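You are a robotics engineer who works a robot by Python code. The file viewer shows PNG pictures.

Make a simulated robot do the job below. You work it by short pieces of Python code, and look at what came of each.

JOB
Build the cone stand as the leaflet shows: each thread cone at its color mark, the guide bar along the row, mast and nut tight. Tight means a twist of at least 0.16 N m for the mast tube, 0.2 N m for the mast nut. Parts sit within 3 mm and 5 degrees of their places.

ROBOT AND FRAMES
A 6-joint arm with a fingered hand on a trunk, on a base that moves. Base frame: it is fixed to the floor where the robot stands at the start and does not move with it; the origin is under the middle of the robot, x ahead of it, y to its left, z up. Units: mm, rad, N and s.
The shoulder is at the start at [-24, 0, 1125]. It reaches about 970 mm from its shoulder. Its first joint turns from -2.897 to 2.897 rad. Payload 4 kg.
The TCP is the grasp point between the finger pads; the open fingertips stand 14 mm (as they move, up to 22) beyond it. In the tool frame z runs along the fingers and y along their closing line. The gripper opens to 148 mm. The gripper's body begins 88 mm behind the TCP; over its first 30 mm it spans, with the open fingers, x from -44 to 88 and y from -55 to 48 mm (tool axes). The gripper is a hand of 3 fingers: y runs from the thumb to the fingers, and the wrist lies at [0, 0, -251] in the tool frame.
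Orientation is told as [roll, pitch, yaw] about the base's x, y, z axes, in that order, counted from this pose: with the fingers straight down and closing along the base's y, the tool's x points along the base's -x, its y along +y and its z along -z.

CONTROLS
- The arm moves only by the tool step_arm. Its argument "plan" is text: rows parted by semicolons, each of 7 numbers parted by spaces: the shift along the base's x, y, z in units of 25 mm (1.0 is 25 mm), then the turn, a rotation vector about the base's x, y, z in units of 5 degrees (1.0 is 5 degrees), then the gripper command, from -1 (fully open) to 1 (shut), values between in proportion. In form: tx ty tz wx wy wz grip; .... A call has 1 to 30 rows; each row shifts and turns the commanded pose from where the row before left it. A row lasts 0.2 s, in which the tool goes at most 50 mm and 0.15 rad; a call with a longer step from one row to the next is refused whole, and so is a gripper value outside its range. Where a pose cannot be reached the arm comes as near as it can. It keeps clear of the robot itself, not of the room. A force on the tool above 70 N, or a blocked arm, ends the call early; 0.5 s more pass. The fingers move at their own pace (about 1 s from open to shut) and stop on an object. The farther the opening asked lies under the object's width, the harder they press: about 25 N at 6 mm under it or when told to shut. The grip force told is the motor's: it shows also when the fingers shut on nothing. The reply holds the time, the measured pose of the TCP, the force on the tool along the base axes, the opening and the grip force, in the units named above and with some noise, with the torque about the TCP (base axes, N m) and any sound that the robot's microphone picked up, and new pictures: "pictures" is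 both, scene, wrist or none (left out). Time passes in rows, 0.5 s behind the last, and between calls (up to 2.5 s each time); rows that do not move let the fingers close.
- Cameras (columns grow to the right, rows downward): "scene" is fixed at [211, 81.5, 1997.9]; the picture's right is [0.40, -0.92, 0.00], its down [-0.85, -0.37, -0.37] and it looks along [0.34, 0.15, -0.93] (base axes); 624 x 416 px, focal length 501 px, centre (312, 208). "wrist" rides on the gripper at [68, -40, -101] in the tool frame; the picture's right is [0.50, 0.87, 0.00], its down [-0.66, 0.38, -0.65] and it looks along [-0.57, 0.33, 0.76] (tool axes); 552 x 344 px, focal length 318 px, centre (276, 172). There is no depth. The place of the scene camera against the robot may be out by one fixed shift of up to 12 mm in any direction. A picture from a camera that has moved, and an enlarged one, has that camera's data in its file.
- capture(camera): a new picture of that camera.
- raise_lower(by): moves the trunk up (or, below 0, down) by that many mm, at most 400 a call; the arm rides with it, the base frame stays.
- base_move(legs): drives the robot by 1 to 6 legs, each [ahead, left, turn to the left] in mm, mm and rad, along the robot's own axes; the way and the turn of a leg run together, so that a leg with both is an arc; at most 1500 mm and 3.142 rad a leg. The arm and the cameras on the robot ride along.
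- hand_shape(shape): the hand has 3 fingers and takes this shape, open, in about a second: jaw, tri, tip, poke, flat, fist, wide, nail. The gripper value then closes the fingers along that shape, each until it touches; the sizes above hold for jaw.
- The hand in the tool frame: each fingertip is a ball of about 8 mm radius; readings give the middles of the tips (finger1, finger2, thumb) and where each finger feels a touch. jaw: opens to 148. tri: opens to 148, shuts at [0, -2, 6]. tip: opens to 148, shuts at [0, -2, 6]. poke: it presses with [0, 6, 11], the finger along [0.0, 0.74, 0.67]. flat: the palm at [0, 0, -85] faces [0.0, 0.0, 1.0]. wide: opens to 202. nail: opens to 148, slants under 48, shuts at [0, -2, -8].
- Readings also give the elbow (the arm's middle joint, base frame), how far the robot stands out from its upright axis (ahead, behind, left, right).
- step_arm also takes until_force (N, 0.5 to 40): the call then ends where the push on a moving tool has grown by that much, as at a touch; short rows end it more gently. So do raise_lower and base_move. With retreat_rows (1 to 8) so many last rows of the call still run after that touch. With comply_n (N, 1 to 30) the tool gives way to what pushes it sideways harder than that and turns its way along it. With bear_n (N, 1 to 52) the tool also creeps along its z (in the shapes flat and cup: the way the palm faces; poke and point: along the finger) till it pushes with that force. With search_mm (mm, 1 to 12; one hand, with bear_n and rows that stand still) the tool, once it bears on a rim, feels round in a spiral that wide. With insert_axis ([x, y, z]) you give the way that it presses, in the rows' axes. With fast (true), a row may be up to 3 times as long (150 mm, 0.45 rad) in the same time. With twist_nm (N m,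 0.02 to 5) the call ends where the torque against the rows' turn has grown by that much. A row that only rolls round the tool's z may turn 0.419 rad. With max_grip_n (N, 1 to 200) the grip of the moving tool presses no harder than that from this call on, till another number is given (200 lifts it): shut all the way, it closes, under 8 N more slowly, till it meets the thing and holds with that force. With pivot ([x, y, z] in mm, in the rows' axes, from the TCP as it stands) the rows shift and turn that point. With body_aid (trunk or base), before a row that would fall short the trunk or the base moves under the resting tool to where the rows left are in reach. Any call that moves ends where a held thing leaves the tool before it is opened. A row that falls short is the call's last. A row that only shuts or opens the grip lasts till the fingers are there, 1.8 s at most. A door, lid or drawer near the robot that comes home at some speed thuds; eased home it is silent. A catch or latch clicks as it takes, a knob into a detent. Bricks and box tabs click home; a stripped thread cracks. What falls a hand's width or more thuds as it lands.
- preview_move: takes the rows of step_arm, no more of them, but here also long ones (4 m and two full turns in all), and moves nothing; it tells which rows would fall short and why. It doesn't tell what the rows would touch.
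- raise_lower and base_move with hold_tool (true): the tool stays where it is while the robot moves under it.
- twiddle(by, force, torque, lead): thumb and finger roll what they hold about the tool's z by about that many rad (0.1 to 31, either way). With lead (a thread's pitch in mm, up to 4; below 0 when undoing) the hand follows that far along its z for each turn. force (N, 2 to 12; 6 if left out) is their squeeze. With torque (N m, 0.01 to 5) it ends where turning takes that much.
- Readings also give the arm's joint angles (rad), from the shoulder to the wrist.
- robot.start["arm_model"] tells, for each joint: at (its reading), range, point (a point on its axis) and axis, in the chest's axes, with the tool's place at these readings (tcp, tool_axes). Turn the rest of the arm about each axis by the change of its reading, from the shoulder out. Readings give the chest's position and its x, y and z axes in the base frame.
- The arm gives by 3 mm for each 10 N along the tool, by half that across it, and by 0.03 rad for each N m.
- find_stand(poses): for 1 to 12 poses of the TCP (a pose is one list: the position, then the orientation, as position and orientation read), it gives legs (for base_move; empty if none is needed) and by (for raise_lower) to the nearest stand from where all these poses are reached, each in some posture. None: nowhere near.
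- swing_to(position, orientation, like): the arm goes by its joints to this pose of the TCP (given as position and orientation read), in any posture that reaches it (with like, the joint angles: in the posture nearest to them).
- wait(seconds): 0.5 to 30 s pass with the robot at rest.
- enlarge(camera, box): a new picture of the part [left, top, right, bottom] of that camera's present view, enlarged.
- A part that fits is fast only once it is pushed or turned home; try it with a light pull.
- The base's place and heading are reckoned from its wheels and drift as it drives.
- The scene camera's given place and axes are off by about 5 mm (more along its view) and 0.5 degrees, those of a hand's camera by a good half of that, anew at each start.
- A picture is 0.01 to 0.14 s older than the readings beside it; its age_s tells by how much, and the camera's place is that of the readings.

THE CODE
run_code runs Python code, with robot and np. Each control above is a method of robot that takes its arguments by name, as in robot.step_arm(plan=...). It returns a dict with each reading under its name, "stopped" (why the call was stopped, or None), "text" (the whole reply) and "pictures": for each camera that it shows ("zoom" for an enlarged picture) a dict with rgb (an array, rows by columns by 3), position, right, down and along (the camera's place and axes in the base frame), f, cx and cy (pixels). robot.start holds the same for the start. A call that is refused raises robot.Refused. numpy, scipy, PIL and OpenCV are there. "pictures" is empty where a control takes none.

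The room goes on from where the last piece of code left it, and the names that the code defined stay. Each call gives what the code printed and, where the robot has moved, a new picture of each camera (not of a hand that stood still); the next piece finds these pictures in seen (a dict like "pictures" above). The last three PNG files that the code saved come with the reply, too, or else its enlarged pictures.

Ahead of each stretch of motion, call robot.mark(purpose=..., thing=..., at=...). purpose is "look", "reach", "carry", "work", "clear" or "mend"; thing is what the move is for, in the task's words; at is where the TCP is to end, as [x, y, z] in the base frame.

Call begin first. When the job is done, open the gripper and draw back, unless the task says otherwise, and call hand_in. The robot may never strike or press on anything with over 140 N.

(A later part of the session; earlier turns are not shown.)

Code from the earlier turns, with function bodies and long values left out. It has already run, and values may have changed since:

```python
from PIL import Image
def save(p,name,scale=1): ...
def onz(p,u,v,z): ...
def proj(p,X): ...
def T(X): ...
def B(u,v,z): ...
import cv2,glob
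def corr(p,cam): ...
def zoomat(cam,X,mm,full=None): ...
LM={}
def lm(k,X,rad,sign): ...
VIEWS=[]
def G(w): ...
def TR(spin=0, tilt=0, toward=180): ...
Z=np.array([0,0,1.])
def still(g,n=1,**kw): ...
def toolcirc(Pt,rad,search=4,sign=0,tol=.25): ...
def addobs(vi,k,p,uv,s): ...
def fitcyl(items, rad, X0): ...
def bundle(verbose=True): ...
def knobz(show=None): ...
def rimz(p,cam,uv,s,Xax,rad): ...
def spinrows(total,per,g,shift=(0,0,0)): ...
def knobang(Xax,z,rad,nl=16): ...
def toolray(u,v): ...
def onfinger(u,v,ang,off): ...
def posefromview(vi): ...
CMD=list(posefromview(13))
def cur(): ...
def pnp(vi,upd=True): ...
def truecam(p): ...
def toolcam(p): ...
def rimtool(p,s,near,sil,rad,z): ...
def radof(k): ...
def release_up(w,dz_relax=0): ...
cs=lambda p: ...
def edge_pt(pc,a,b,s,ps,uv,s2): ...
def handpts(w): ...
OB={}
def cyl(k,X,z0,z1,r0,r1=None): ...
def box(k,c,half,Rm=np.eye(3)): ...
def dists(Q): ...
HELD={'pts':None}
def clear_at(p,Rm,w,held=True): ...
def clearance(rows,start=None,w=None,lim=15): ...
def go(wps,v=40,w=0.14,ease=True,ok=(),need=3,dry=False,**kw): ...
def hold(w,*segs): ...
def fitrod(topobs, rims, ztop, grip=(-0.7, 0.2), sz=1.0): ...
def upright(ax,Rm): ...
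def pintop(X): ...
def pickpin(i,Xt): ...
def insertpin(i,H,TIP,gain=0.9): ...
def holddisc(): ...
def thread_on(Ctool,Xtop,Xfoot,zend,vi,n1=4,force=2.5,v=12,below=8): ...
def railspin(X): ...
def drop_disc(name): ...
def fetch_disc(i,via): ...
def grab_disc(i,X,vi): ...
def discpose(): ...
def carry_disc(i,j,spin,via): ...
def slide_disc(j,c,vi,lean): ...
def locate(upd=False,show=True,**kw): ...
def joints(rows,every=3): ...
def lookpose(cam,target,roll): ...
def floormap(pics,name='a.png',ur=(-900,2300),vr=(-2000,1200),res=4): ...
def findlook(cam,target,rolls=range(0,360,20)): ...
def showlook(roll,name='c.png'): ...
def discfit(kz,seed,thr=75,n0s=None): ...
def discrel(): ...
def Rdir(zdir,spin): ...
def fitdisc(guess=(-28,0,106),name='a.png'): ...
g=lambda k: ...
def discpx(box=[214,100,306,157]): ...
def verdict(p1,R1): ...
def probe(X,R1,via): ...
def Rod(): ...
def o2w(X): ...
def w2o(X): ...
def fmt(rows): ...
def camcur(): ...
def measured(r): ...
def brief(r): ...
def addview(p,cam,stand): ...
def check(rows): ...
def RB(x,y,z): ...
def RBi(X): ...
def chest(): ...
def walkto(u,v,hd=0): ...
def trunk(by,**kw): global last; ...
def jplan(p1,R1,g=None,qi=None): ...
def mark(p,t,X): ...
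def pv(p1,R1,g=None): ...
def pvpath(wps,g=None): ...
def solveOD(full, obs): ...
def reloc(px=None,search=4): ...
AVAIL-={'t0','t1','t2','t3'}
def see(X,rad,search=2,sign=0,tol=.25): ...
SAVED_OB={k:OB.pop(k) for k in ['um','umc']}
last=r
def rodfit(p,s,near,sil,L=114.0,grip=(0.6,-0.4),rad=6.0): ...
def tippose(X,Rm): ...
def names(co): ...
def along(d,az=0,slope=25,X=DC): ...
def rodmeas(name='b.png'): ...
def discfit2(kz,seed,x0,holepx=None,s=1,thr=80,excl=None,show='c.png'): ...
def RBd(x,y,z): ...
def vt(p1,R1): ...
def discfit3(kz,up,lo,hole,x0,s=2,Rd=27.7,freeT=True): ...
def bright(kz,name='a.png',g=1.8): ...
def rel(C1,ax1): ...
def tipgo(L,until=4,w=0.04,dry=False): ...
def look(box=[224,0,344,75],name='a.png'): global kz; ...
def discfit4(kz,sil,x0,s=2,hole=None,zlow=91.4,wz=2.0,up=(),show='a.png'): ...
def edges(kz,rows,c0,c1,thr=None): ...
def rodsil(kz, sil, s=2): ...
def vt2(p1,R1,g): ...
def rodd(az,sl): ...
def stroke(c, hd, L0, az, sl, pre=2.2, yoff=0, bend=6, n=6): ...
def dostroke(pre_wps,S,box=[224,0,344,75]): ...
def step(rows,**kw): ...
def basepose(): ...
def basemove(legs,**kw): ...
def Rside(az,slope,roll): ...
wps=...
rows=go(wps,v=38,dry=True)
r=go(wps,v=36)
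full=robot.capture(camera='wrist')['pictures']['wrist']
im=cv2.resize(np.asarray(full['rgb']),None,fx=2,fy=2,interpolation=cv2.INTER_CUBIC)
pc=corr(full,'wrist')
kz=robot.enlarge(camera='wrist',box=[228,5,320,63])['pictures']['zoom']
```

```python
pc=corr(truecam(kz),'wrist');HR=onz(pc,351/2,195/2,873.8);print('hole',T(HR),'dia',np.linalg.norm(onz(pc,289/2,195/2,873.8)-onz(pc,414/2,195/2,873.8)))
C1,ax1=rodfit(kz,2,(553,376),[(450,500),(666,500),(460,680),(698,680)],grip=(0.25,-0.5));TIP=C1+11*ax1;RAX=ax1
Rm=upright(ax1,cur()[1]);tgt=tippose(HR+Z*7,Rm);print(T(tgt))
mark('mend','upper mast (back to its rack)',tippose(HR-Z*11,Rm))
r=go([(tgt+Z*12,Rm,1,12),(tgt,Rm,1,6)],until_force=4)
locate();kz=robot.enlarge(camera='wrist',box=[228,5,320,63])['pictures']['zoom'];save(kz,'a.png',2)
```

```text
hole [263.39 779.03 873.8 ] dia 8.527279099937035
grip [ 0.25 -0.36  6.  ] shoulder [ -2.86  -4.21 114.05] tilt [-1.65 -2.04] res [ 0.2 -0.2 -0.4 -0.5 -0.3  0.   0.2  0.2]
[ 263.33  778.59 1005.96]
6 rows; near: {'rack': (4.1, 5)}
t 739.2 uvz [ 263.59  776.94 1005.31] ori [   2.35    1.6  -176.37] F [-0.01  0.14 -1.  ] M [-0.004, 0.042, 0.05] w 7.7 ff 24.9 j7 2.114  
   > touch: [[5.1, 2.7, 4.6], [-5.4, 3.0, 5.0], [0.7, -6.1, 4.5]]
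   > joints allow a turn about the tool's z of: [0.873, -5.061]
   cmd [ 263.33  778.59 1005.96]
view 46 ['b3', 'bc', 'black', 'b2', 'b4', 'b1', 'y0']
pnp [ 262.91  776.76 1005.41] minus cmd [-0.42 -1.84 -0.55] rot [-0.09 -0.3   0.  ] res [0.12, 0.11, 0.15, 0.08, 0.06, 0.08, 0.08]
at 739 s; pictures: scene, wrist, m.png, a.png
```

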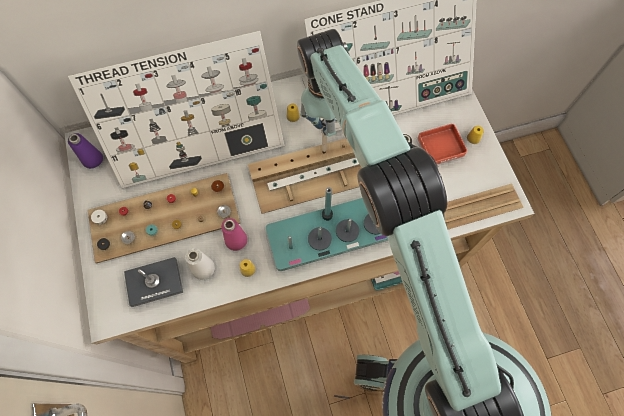

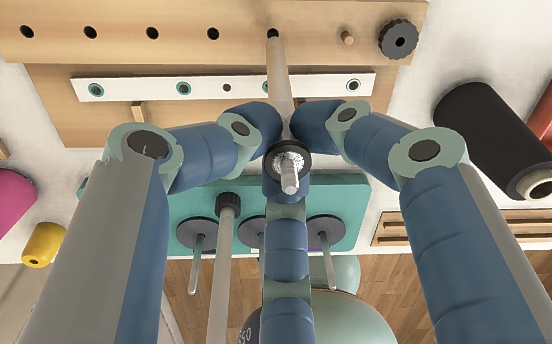

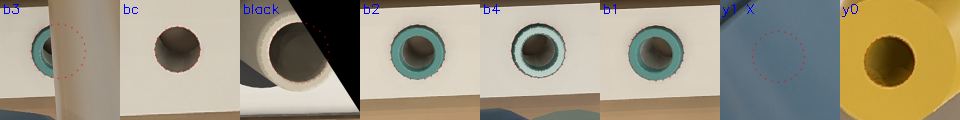

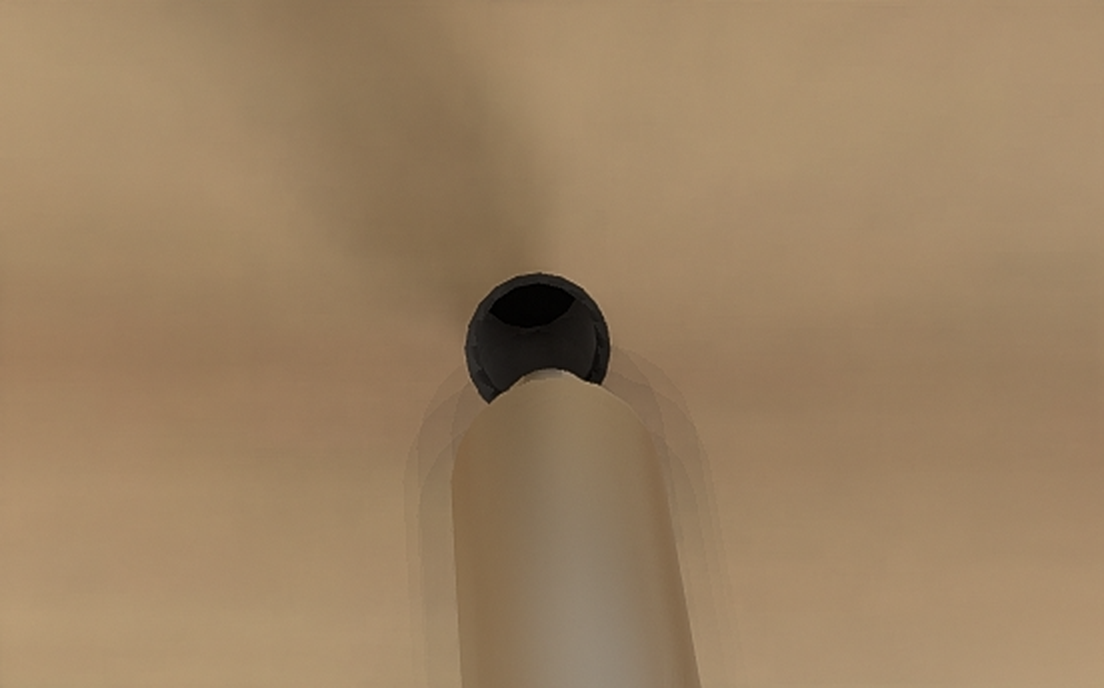

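```python
CMD[:]=posefromview(len(VIEWS)-1);pc=corr(truecam(kz),'wrist');HR=onz(pc,538/2,350/2,873.8)
C1,ax1=rodfit(kz,2,(555,377),[(452,500),(668,500),(462,680),(700,680)],grip=(0.25,-0.5));TIP=C1+11*ax1;RAX=ax1
p,Rm=cur();tp=p+Rm@TIP;off=HR-tp;print('hole',T(HR),'tip',T(tp),T(off),T(Rm@ax1))
t1=p+np.r_[off[:2],-3.5];t2=p+np.r_[off[:2],off[2]-11.5]
r=go([(t1,Rm,1,2),(t2,Rm,1,2)],until_force=3)
kz=robot.enlarge(camera='wrist',box=[228,5,320,63])['pictures']['zoom'];save(kz,'a.png',1)
```

```text
grip [ 0.29 -0.31  6.  ] shoulder [ -2.84  -4.09 114.03] tilt [-1.66 -2.  ] res [ 0.1 -0.2 -0.4 -0.5 -0.2  0.1  0.3  0.2]
hole [263.22 778.98 873.8 ] tip [263.75 776.95 880.27] [-0.53  2.03 -6.47] [ 0.01 -0.   -1.  ]
11 rows; near: {'rack': (-13.9, 10), 'table': (7.6, 10)}
Traceback (most recent call last):
  File "code188", line 5, in <module>
    r=go([(t1,Rm,1,2),(t2,Rm,1,2)],until_force=3)
  File "code49", line 56, in go
    if bad: raise RuntimeError('clearance %s'%bad)
            ^^^^^^^^^^^^^^^^^^^^^^^^^^^^^^^^^^^^^^
RuntimeError: clearance {'rack': (-13.9, 10)}
at 739 s; pictures: none, as the robot has not moved
```

```python
r=go([(t1,Rm,1,2),(t2,Rm,1,2)],until_force=3,ok=('rack',))
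print(robot.wait(seconds=0.6)['mean force'])
kz=robot.enlarge(camera='wrist',box=[228,5,320,63])['pictures']['zoom'];save(kz,'a.png',1)
```

```text
11 rows; near: {'rack': (-13.9, 10), 'table': (7.6, 10)}
t 741.9 uvz [263.01 779.56 988.1 ] ori [   2.35    1.6  -176.37] F [-0.49 -0.11 -0.6 ] M [0.019, 0.023, -0.01] w 8.2 ff 25.5 j7 2.114  
   > touch: [[5.7, 3.3, 5.2], [-3.8, 2.9, 4.7], [0.0, -5.8, 5.0]]
   > joints allow a turn about the tool's z of: [0.873, -5.061]
   cmd [262.38 778.79 987.44]
[0.15, -0.14, -0.77]
at 742 s; pictures: scene, wrist, a.png
```

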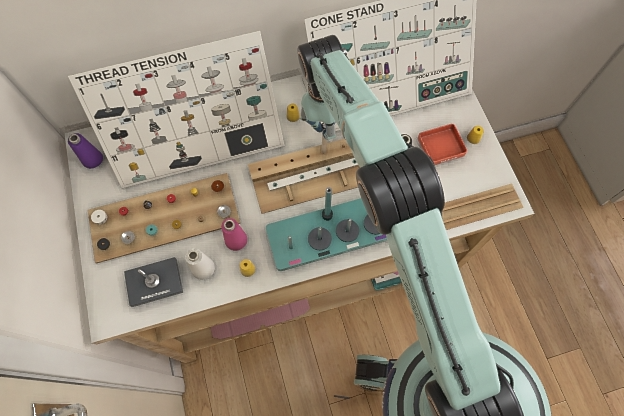

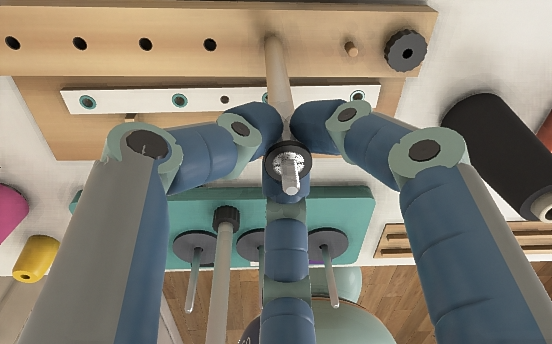

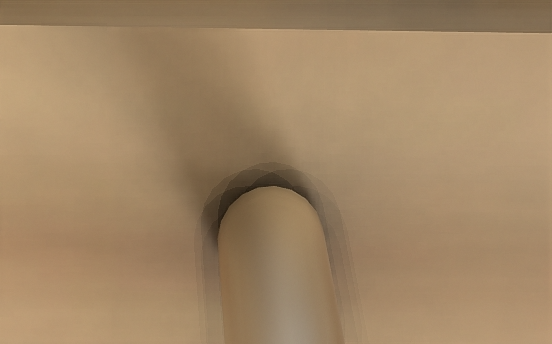

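```python
r=step([[0,0,-0.6/25,0,0,0,1]]*5,until_force=2.5)
p,Rm=cur()
mark('clear','upper mast',p+Z*60)
r=still(G(36));HELD['pts']=None;HELD['w']=0
r=go([(p+Z*45,Rm,G(36),12)],until_force=4)
OB.update(SAVED_OB)
locate();kz=zoomat('wrist',LM['um'],25);save(kz,'a.png',1)
```

```text
t 744.2 uvz [263.51 778.77 985.66] ori [   2.35    1.6  -176.37] F [-0.23 -0.59  1.2 ] M [0.013, 0.015, 0.0] w 7.8 ff 21.4 j7 2.114 STOP stopped in row 5: the force on the tool changed by as much as was asked; the commanded pose now lies on the row's line, as far along as the tool got
   > touch: [[4.9, 3.1, 5.8], [-3.2, 2.7, 5.1], [-0.5, -6.5, 5.0]]
   > joints allow a turn about the tool's z of: [0.873, -5.061]
   cmd [262.38 778.79 985.65]
t 745.4 uvz [263.57 778.88 985.41] ori [   2.35    1.6  -176.37] F [-0.51 -0.61  0.1 ] M [-0.009, 0.021, 0.0] w 38.5 ff 0.1 j7 2.114  
   > mean force: [-0.12, -0.08, 0.81]
   > joints allow a turn about the tool's z of: [0.873, -5.061]
   cmd [262.38 778.79 985.65]
5 rows; near: {}
t 747.5 uvz [ 263.92  779.7  1028.67] ori [   2.35    1.6  -176.37] F [ 0.4  -0.46  0.3 ] M [-0.008, 0.006, -0.02] w 38.0 ff 0.1 j7 2.112  
   > joints allow a turn about the tool's z of: [0.873, -5.061]
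   cmd [ 262.38  778.79 1030.65]
view 47 ['b2', 'b1', 'y1']
pnp [ 263.8   778.51 1029.63] minus cmd [ 1.42 -0.27 -1.02] rot [0.1  0.03 0.03] res [0.05, 0.05, 0.03]
at 748 s; pictures: scene, wrist, m.png, a.png
```

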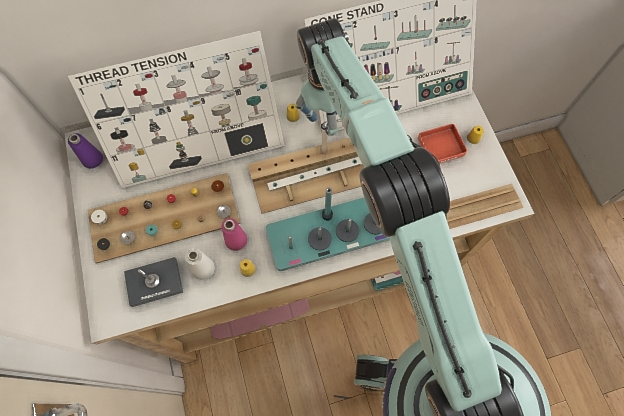

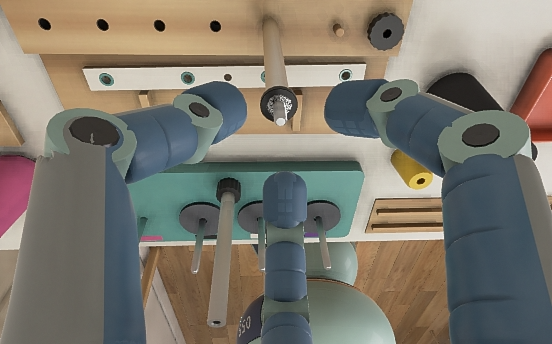

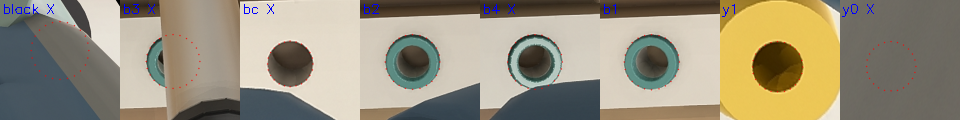

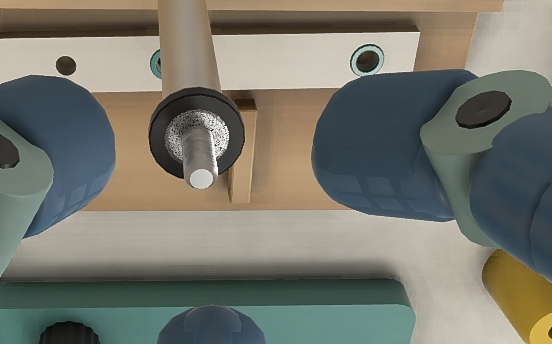

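```python
kz=zoomat('wrist',LM['h1']+Z*10,22);bright(kz,'a.png')
kz=zoomat('scene',LM['h2']+Z*5,60);bright(kz,'b.png')
kz=robot.enlarge(camera='scene',box=[390,0,480,60])['pictures']['zoom'];save(kz,'c.png',2)
```

```text
at 748 s; pictures: a.png, b.png, c.png
```

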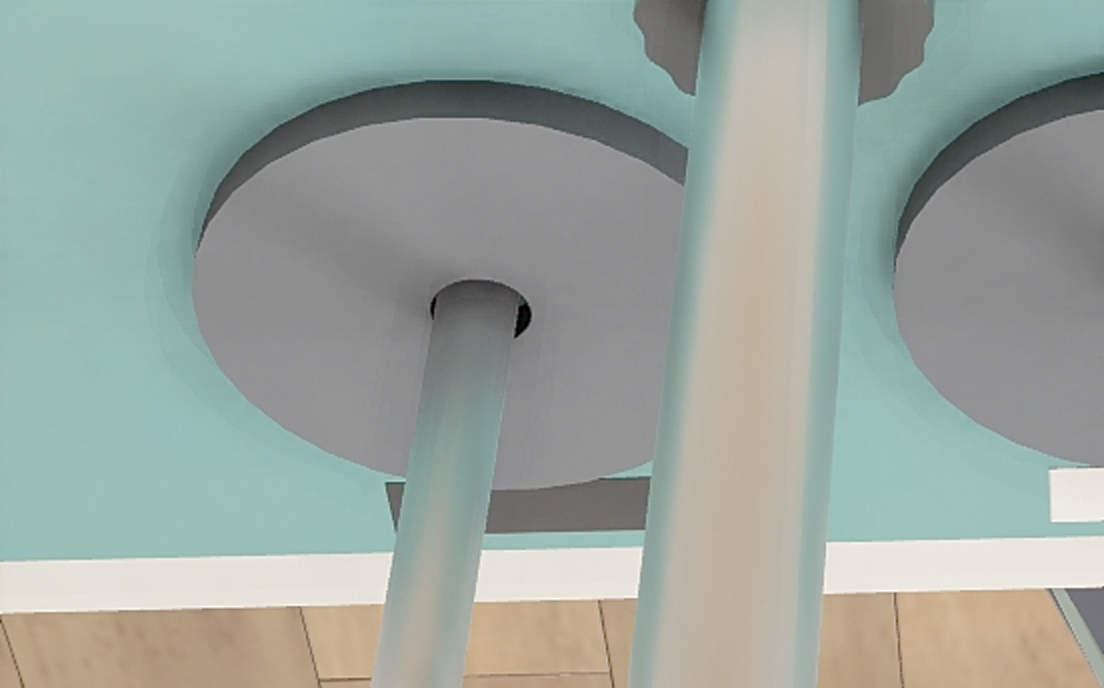

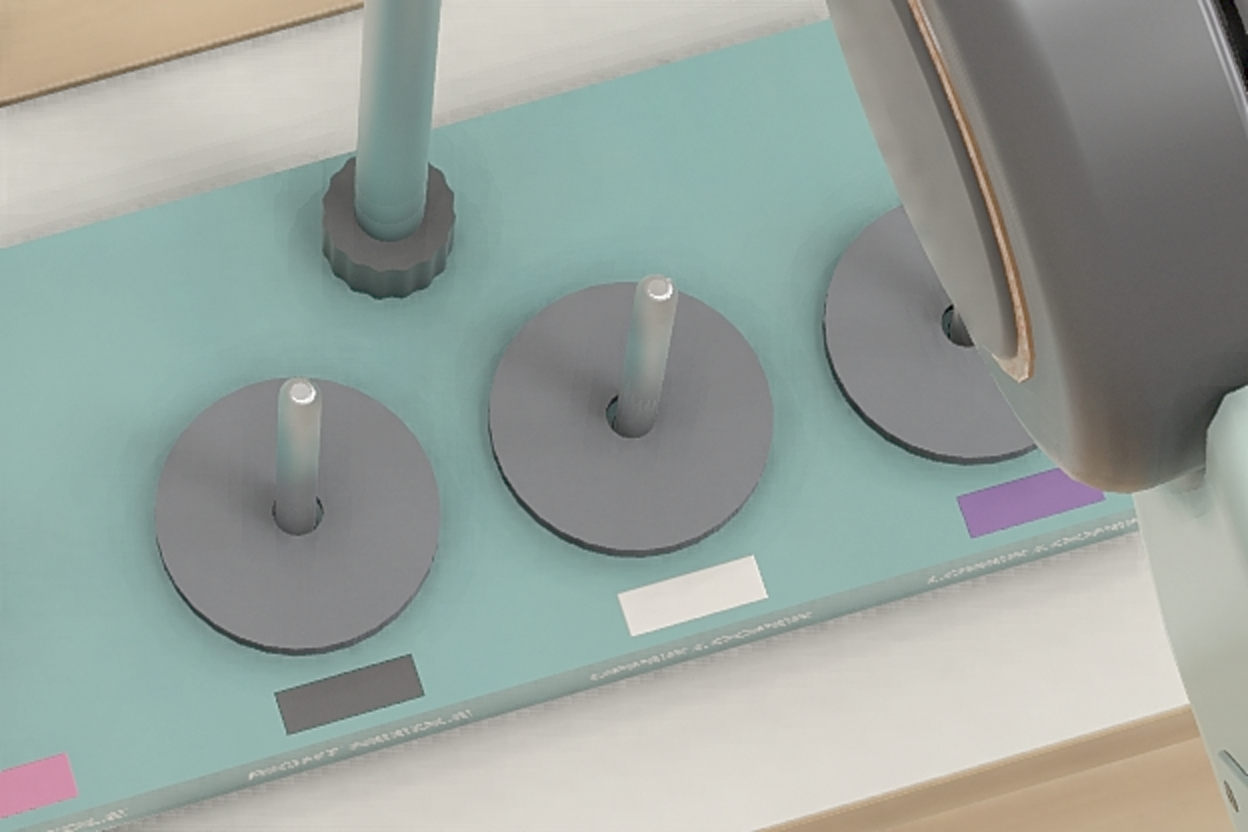

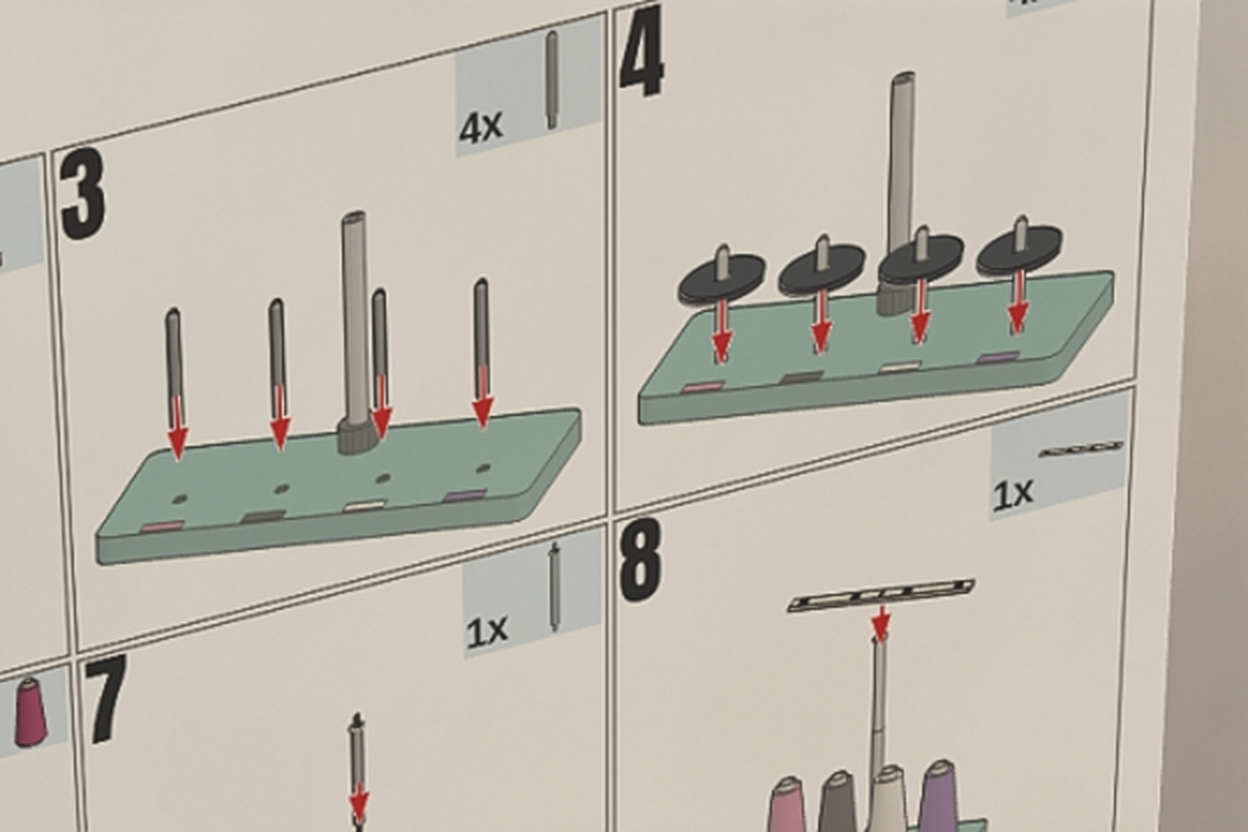

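```python
wps=[(B(245,745,1075),TR(-168),G(40)),(B(150,620,1095),TR(-145),G(40)),(B(20,460,1070),TR(-112),G(40)),(B(-80,310,985),TR(-88),G(40)),(RB(410,0,905),Rside(0,90,-30),G(40))]
mark('mend','fallen grey disc (pinch it where it stands)',RB(160,-21,135))
r=go(wps,v=38)
r=trunk(-283)
print(RBi(cur()[0]))
kz=zoomat('wrist',RB(143,-21,118),45);bright(kz)
```

```text
20 rows; near: {}
t 751.9 uvz [-83.91 289.02 904.74] ori [  0.17  -0.29 -79.31] F [-0.35 -0.1  -0.1 ] M [0.005, 0.022, 0.04] w 41.8 ff 0.0 j7 1.58  
   > joints allow a turn about the tool's z of: [1.396, -4.538]
   cmd [-82.21 289.29 905.  ]
t 755.9 uvz [-82.14 290.15 622.4 ] ori [  0.06  -0.23 -79.42] F [ 0.59 -0.23  0.5 ] M [-0.022, 0.005, -0.01] w 41.8 ff 0.1 j7 1.573  
   cmd [-82.14 290.15 622.4 ]
[506.0, 307.0, 345.0, 260.0] [-1.0, 316.0] [0.005, 0.288, 0.0, 2.103, -0.002, 0.508, 1.573]
[410.22  -0.84 622.4 ]
at 756 s; pictures: scene, wrist, a.png
```

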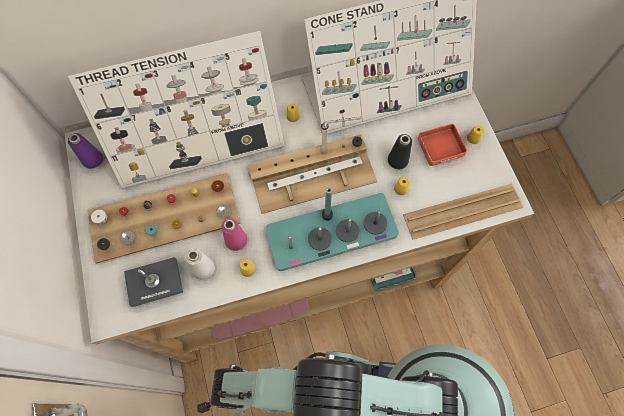

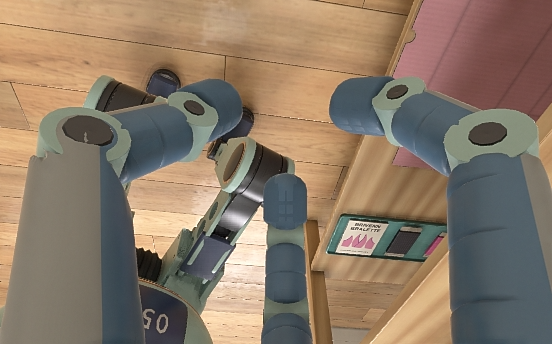

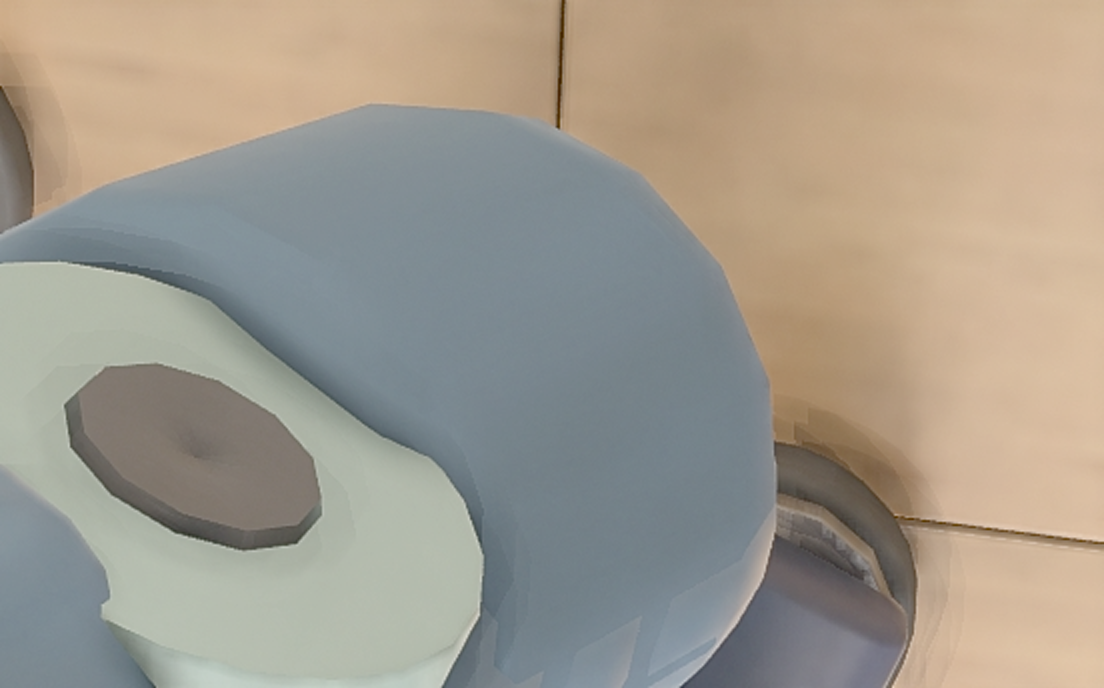

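```python
RG_=Rside(-3,47,-30);cG=RB(142.4,-21.5,118)
def pinchpose(c,Rm,back=0): return c-Rm@np.array([0,-4.0,23.5+back])
p1=pinchpose(cG,RG_,70);wps=jplan(p1,RG_,G(40))
print(pvpath([(a[0],a[1]) for a in wps]+[(pinchpose(cG,RG_),RG_)]))
r=go(wps,v=35,w=0.11)
kz=zoomat('wrist',cG,40);bright(kz)
```

```text
target q [ 0.08  1.6   1.28 -0.    0.76  1.54] 0.0
would fall short: row 9 (row 9: the arm would meet the robot's body; short by 41.0 mm and 0.0 rad; the last pose is in reach with the trunk moved by 50.0 mm; with body_aid the robot looks for a place from which the rows are in reach)
16 rows; near: {}
t 759.4 uvz [118.71 245.5  186.34] ori [ -0.29 -43.14 -82.34] F [ 0.03 -0.28  0.2 ] M [0.005, 0.022, -0.02] w 41.8 ff 0.1 j7 1.538  
   > joints allow a turn about the tool's z of: [1.396, -4.538]
   cmd [119.33 245.94 186.38]
at 759 s; pictures: scene, wrist, a.png
```

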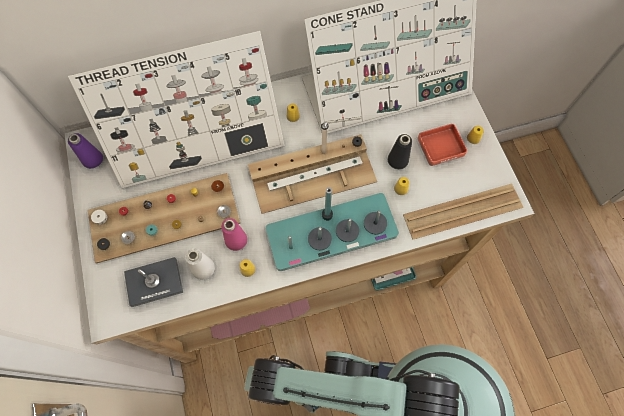

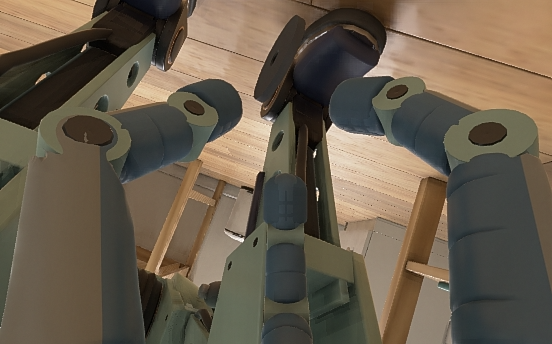

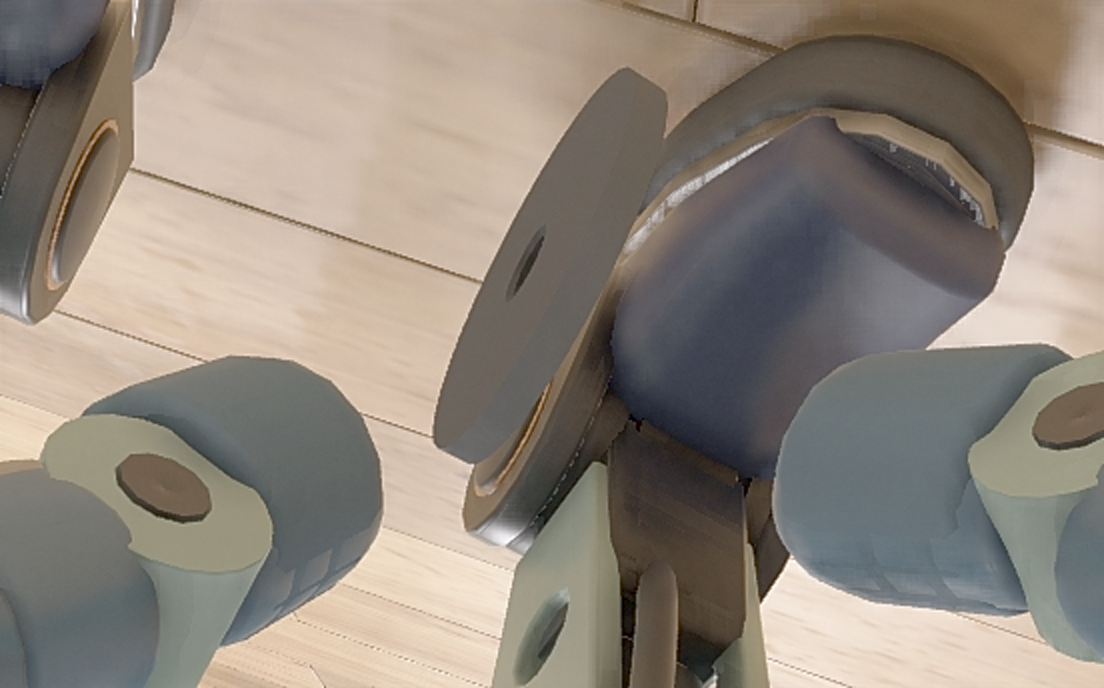

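```python
sil=[(628,68),(608,77),(581,111),(545,168),(510,232),(478,295),(454,355),(440,402),(434,436),(440,448),(472,464),(490,453),(520,422),(560,362),(600,295),(635,220),(657,160),(668,112),(665,92)]
Hh,DN=discfit4(kz,sil,(cG+RBd(0,2.5,0),RBd(.05,1,0)),hole=(526,263),wz=0.0,show='a.png')
cG=Hh-2.5*DN;nR=RBi(RB(0,0,0)+DN);hd=-np.degrees(np.arctan2(nR[0],nR[1]));print(RBi(cG),hd)
for w_o in [40,30]:
  for az in [hd-4,hd,hd+4,hd+8]:
    print(w_o,round(az,1),[(sl,vt2(pinchpose(cG,Rside(az,sl,-30)),Rside(az,sl,-30),G(w_o))) for sl in [32,36,40,44,48]])
print(pv(pinchpose(cG,Rside(hd,38,-30)),Rside(hd,38,-30)))
```

```text
hole [138.48 -21.61 119.05] n [ 0.05  1.   -0.01] top [138.49 -21.32 146.75] bottom [138.23 -26.9   91.4 ] res [-0.6, 1.7, 0.5, -0.5, -1.0, 0.4, -0.2, -1.3, -0.3, 0.3, 0.5, -1.5, -0.3, -0.9, 1.2, 0.9, 0.5, 0.5, -0.3, 0.8, 0.1, 0.0]
[138.36 -24.11 119.08] -2.6299521583711005
40 -6.6 [(32, 'Y'), (36, 'Y'), (40, 'T'), (44, 'T'), (48, 'T')]
40 -2.6 [(32, 'Y'), (36, 'Y'), (40, 'Y'), (44, 'T'), (48, 'T')]
40 1.4 [(32, 'Y'), (36, 'Y'), (40, 'Y'), (44, 'T'), (48, 'T')]
40 5.4 [(32, 'Y'), (36, 'Y'), (40, 'Y'), (44, 'Y'), (48, 'T')]
30 -6.6 [(32, 'Y'), (36, 'Y'), (40, 'T'), (44, 'T'), (48, 'T')]
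30 -2.6 [(32, 'Y'), (36, 'Y'), (40, 'Y'), (44, 'T'), (48, 'T')]
30 1.4 [(32, 'Y'), (36, 'Y'), (40, 'Y'), (44, 'T'), (48, 'T')]
30 5.4 [(32, 'Y'), (36, 'Y'), (40, 'Y'), (44, 'Y'), (48, 'T')]
every row is in reach
at 759 s; pictures: scene, wrist, a.png
```

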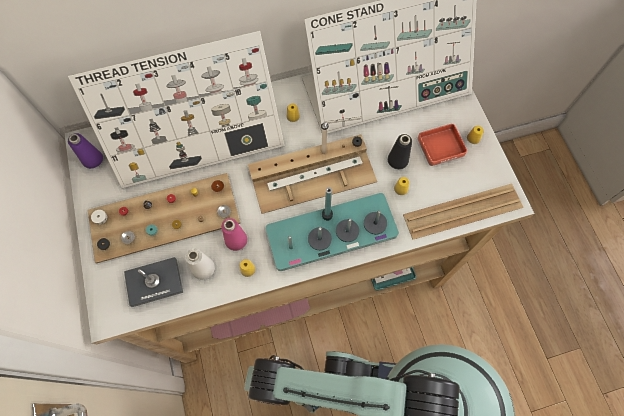

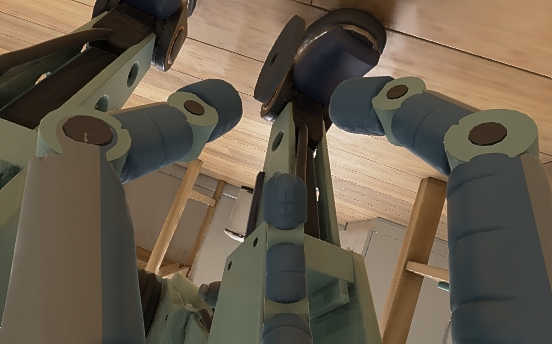

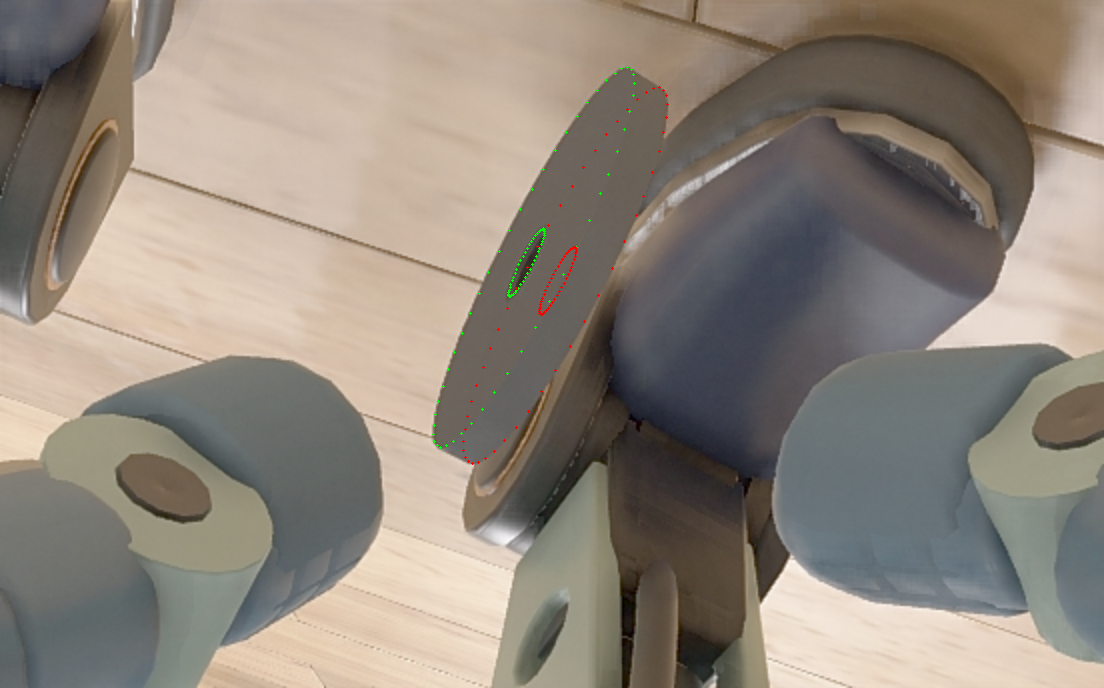

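```python
RG_=Rside(hd+0.5,36.5,-30)
wps=[(pinchpose(cG,RG_,35),RG_,G(40),9),(pinchpose(cG,RG_,0),RG_,G(38),5)]
mark('mend','fallen grey disc (pinch it where it stands)',wps[-1][0])
r=go(wps,w=0.06,until_force=4)
kz=zoomat('wrist',cG,35);bright(kz)
```

```text
13 rows; near: {}
t 763.1 uvz [165.2  228.44 132.34] ori [ -0.46 -53.46 -81.2 ] F [-0.8  -1.42 -0.2 ] M [0.001, -0.014, -0.01] w 37.9 ff 0.2 j7 1.538  
   > joints allow a turn about the tool's z of: [1.396, -0.349]
   cmd [165.11 229.09 133.05]
at 763 s; pictures: scene, wrist, a.png
```

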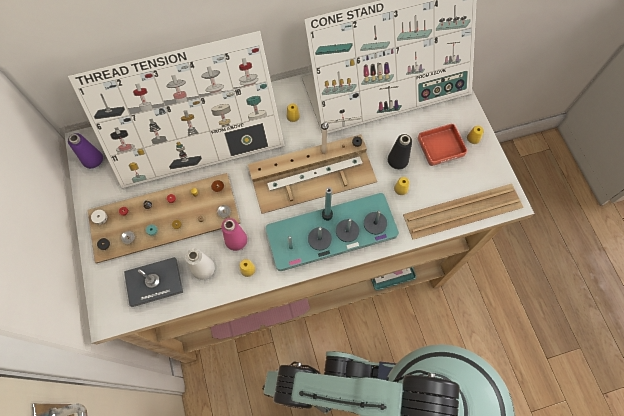

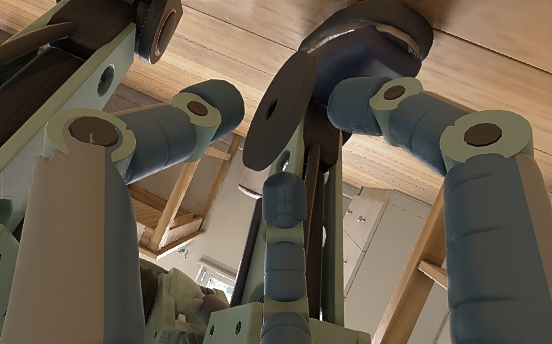

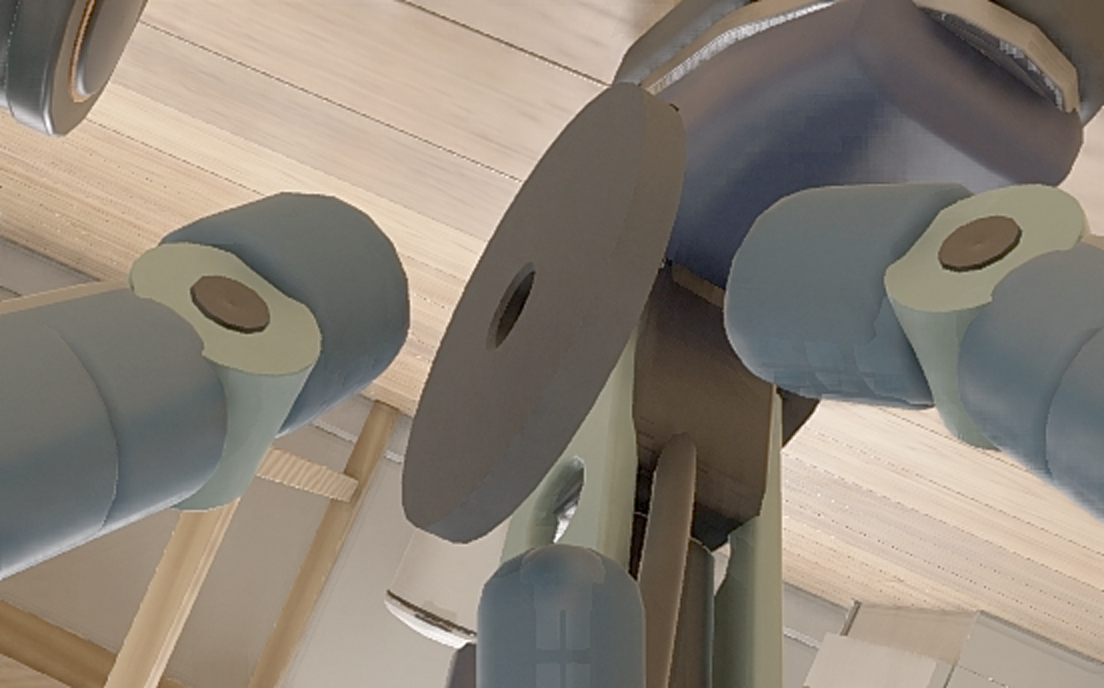

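```python
sil=[(635,83),(612,88),(585,107),(553,143),(518,192),(478,262),(445,332),(420,398),(404,460),(403,500),(412,525),(440,540),(465,543),(485,535),(515,508),(550,466),(590,405),(628,338),(660,265),(679,195),(686,145),(683,120)]
Hh,DN=discfit4(kz,sil,(Hh,DN),hole=(511,306),wz=0.0,show='a.png')
p,Rm=cur();print('in tool',Rm.T@(Hh-2.5*DN-p),Rm.T@DN,last['fingertips'])
```

```text
hole [139.66 -20.74 118.9 ] n [ 0.04  1.   -0.01] top [139.68 -20.33 146.6 ] bottom [139.43 -26.14  91.28] res [0.3, -1.8, -0.0, 0.4, 1.2, 0.9, 0.6, 0.4, 0.1, -2.0, 0.2, 2.6, -0.1, 0.6, -0.6, -0.9, -1.3, 0.4, 1.0, -1.1, -0.6, 0.0, -1.8, 0.6, -0.0]
in tool [ 0.8  -4.92 22.65] [ 0.02 -1.    0.  ] [[24.4, 14.0, 6.4], [-24.1, 14.0, 5.0], [-0.1, -27.1, 5.8]]
at 763 s; pictures: a.png
```

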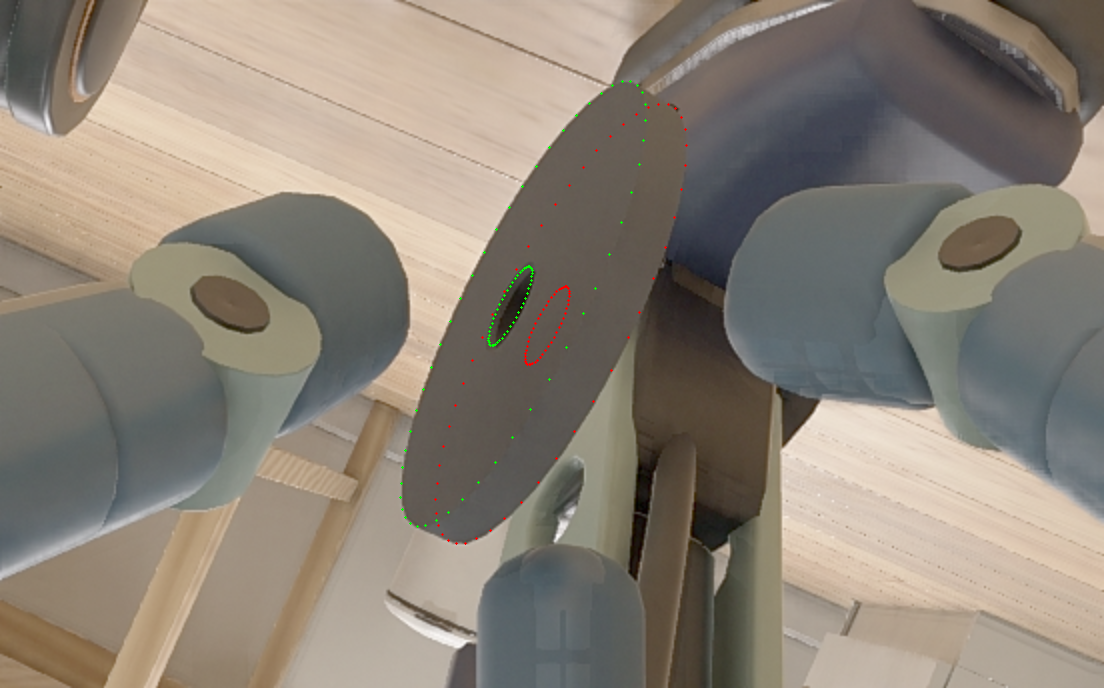

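```python
r=step([[0,0,0,0,0,0,g_] for g_ in [G(28),G(20),G(14),G(8),1,1,1]],max_grip_n=18)
print(r['fingertips'],r.get('touch'))
kz=zoomat('wrist',cG,35);bright(kz)
```

```text
t 765.5 uvz [164.9  228.63 132.36] ori [ -0.46 -53.46 -81.2 ] F [ 0.32  0.38 -0.5 ] M [0.022, -0.005, -0.01] w 16.2 ff 18.6 j7 1.538  
   > mean force: [0.16, -0.06, -0.06]
   > touch: [[3.5, 1.2, 2.6], -, [0.6, -6.2, 3.2]]
   > joints allow a turn about the tool's z of: [1.396, -2.618]
   cmd [165.11 229.09 133.05]
[[4.7, 5.9, 1.3], [-6.2, 4.5, 1.9], [0.2, -10.8, 2.4]] [[3.5, 1.2, 2.6], None, [0.6, -6.2, 3.2]]
at 766 s; pictures: scene, wrist, a.png
```

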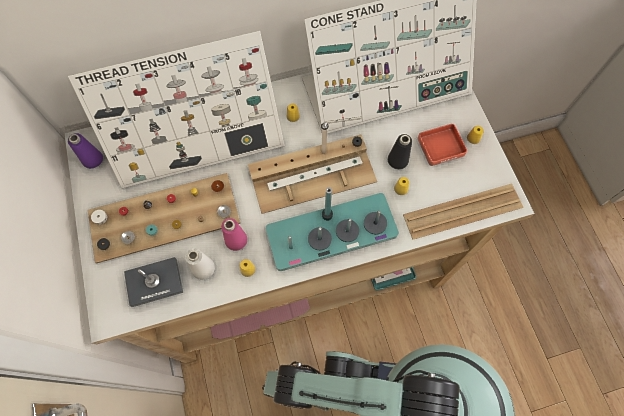

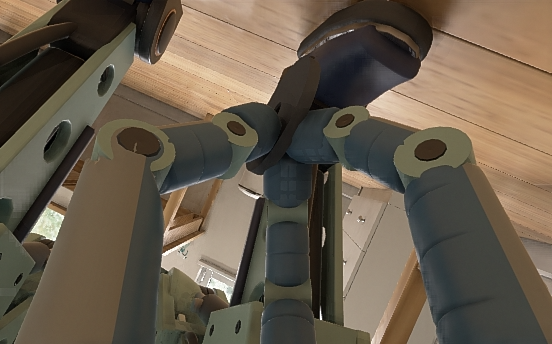

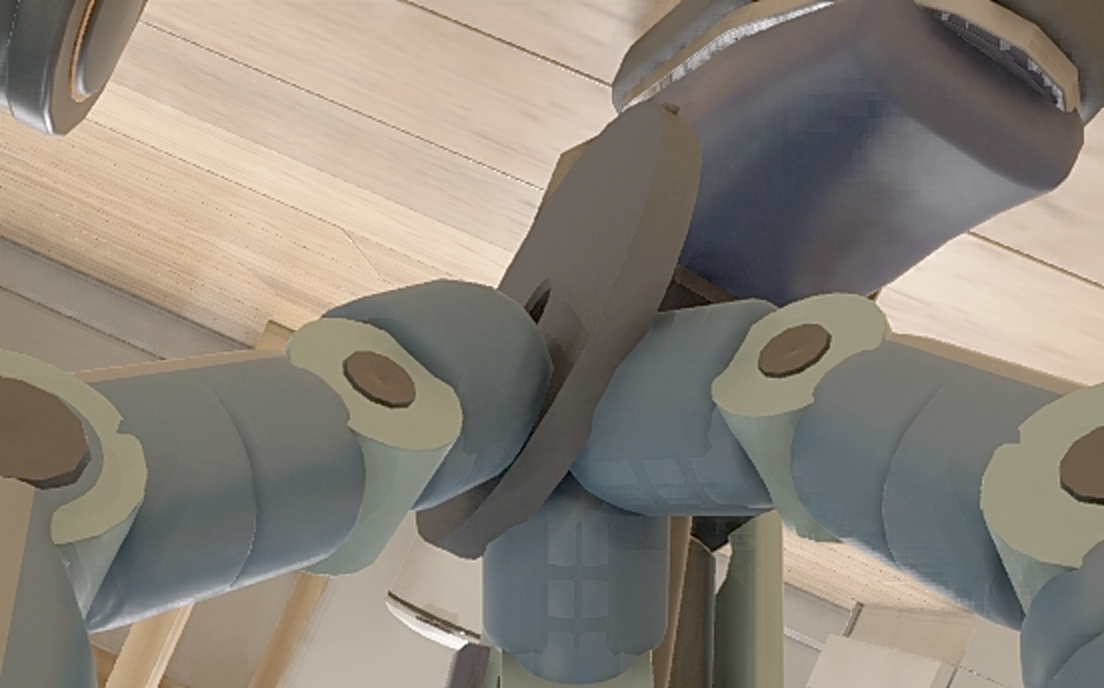

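```python
k0=kz;r=robot.wait(seconds=3);last=r;print(r['grip_width'],r['finger_force'],r['fingertips'],r.get('touch'),r['mean force'])
kz=zoomat('wrist',cG,35);bright(kz,'b.png')
sil=[(655,100),(628,108),(598,132),(570,172),(535,222),(502,283),(417,520),(422,540),(445,554),(472,558),(505,535),(540,508),(570,468),(620,372),(655,320),(680,252),(697,190),(702,150),(696,128)]
H2,N2=discfit4(kz,sil,(Hh,DN),wz=0.0,show='a.png')
p,Rm=cur();print('in tool',Rm.T@(H2-2.5*N2-p),Rm.T@N2)
print(np.abs(np.asarray(kz['rgb']).astype(float)-np.asarray(k0['rgb'])).mean())
```

```text
16.2 17.5 [[4.7, 5.9, 1.3], [-6.2, 4.5, 1.9], [0.2, -10.8, 2.4]] [[3.3, 0.3, 3.2], None, [0.4, -5.9, 3.5]] [0.01, -0.06, -0.11]
hole [140.68 -22.83 120.04] n [-0.01  1.   -0.04] top [140.68 -21.85 147.73] bottom [140.72 -28.82  92.54] res [0.6, -1.2, 2.1, -0.7, 0.8, -1.0, -1.8, 0.3, 3.1, -1.9, -4.4, 2.6, 2.4, -4.8, 3.4, 0.6, -0.5, -0.0, -0.5, 0.0]
in tool [ 0.57 -2.86 20.96] [ 0.   -1.    0.06]
7.747022806426244
at 769 s; pictures: scene, wrist, b.png, a.png
```

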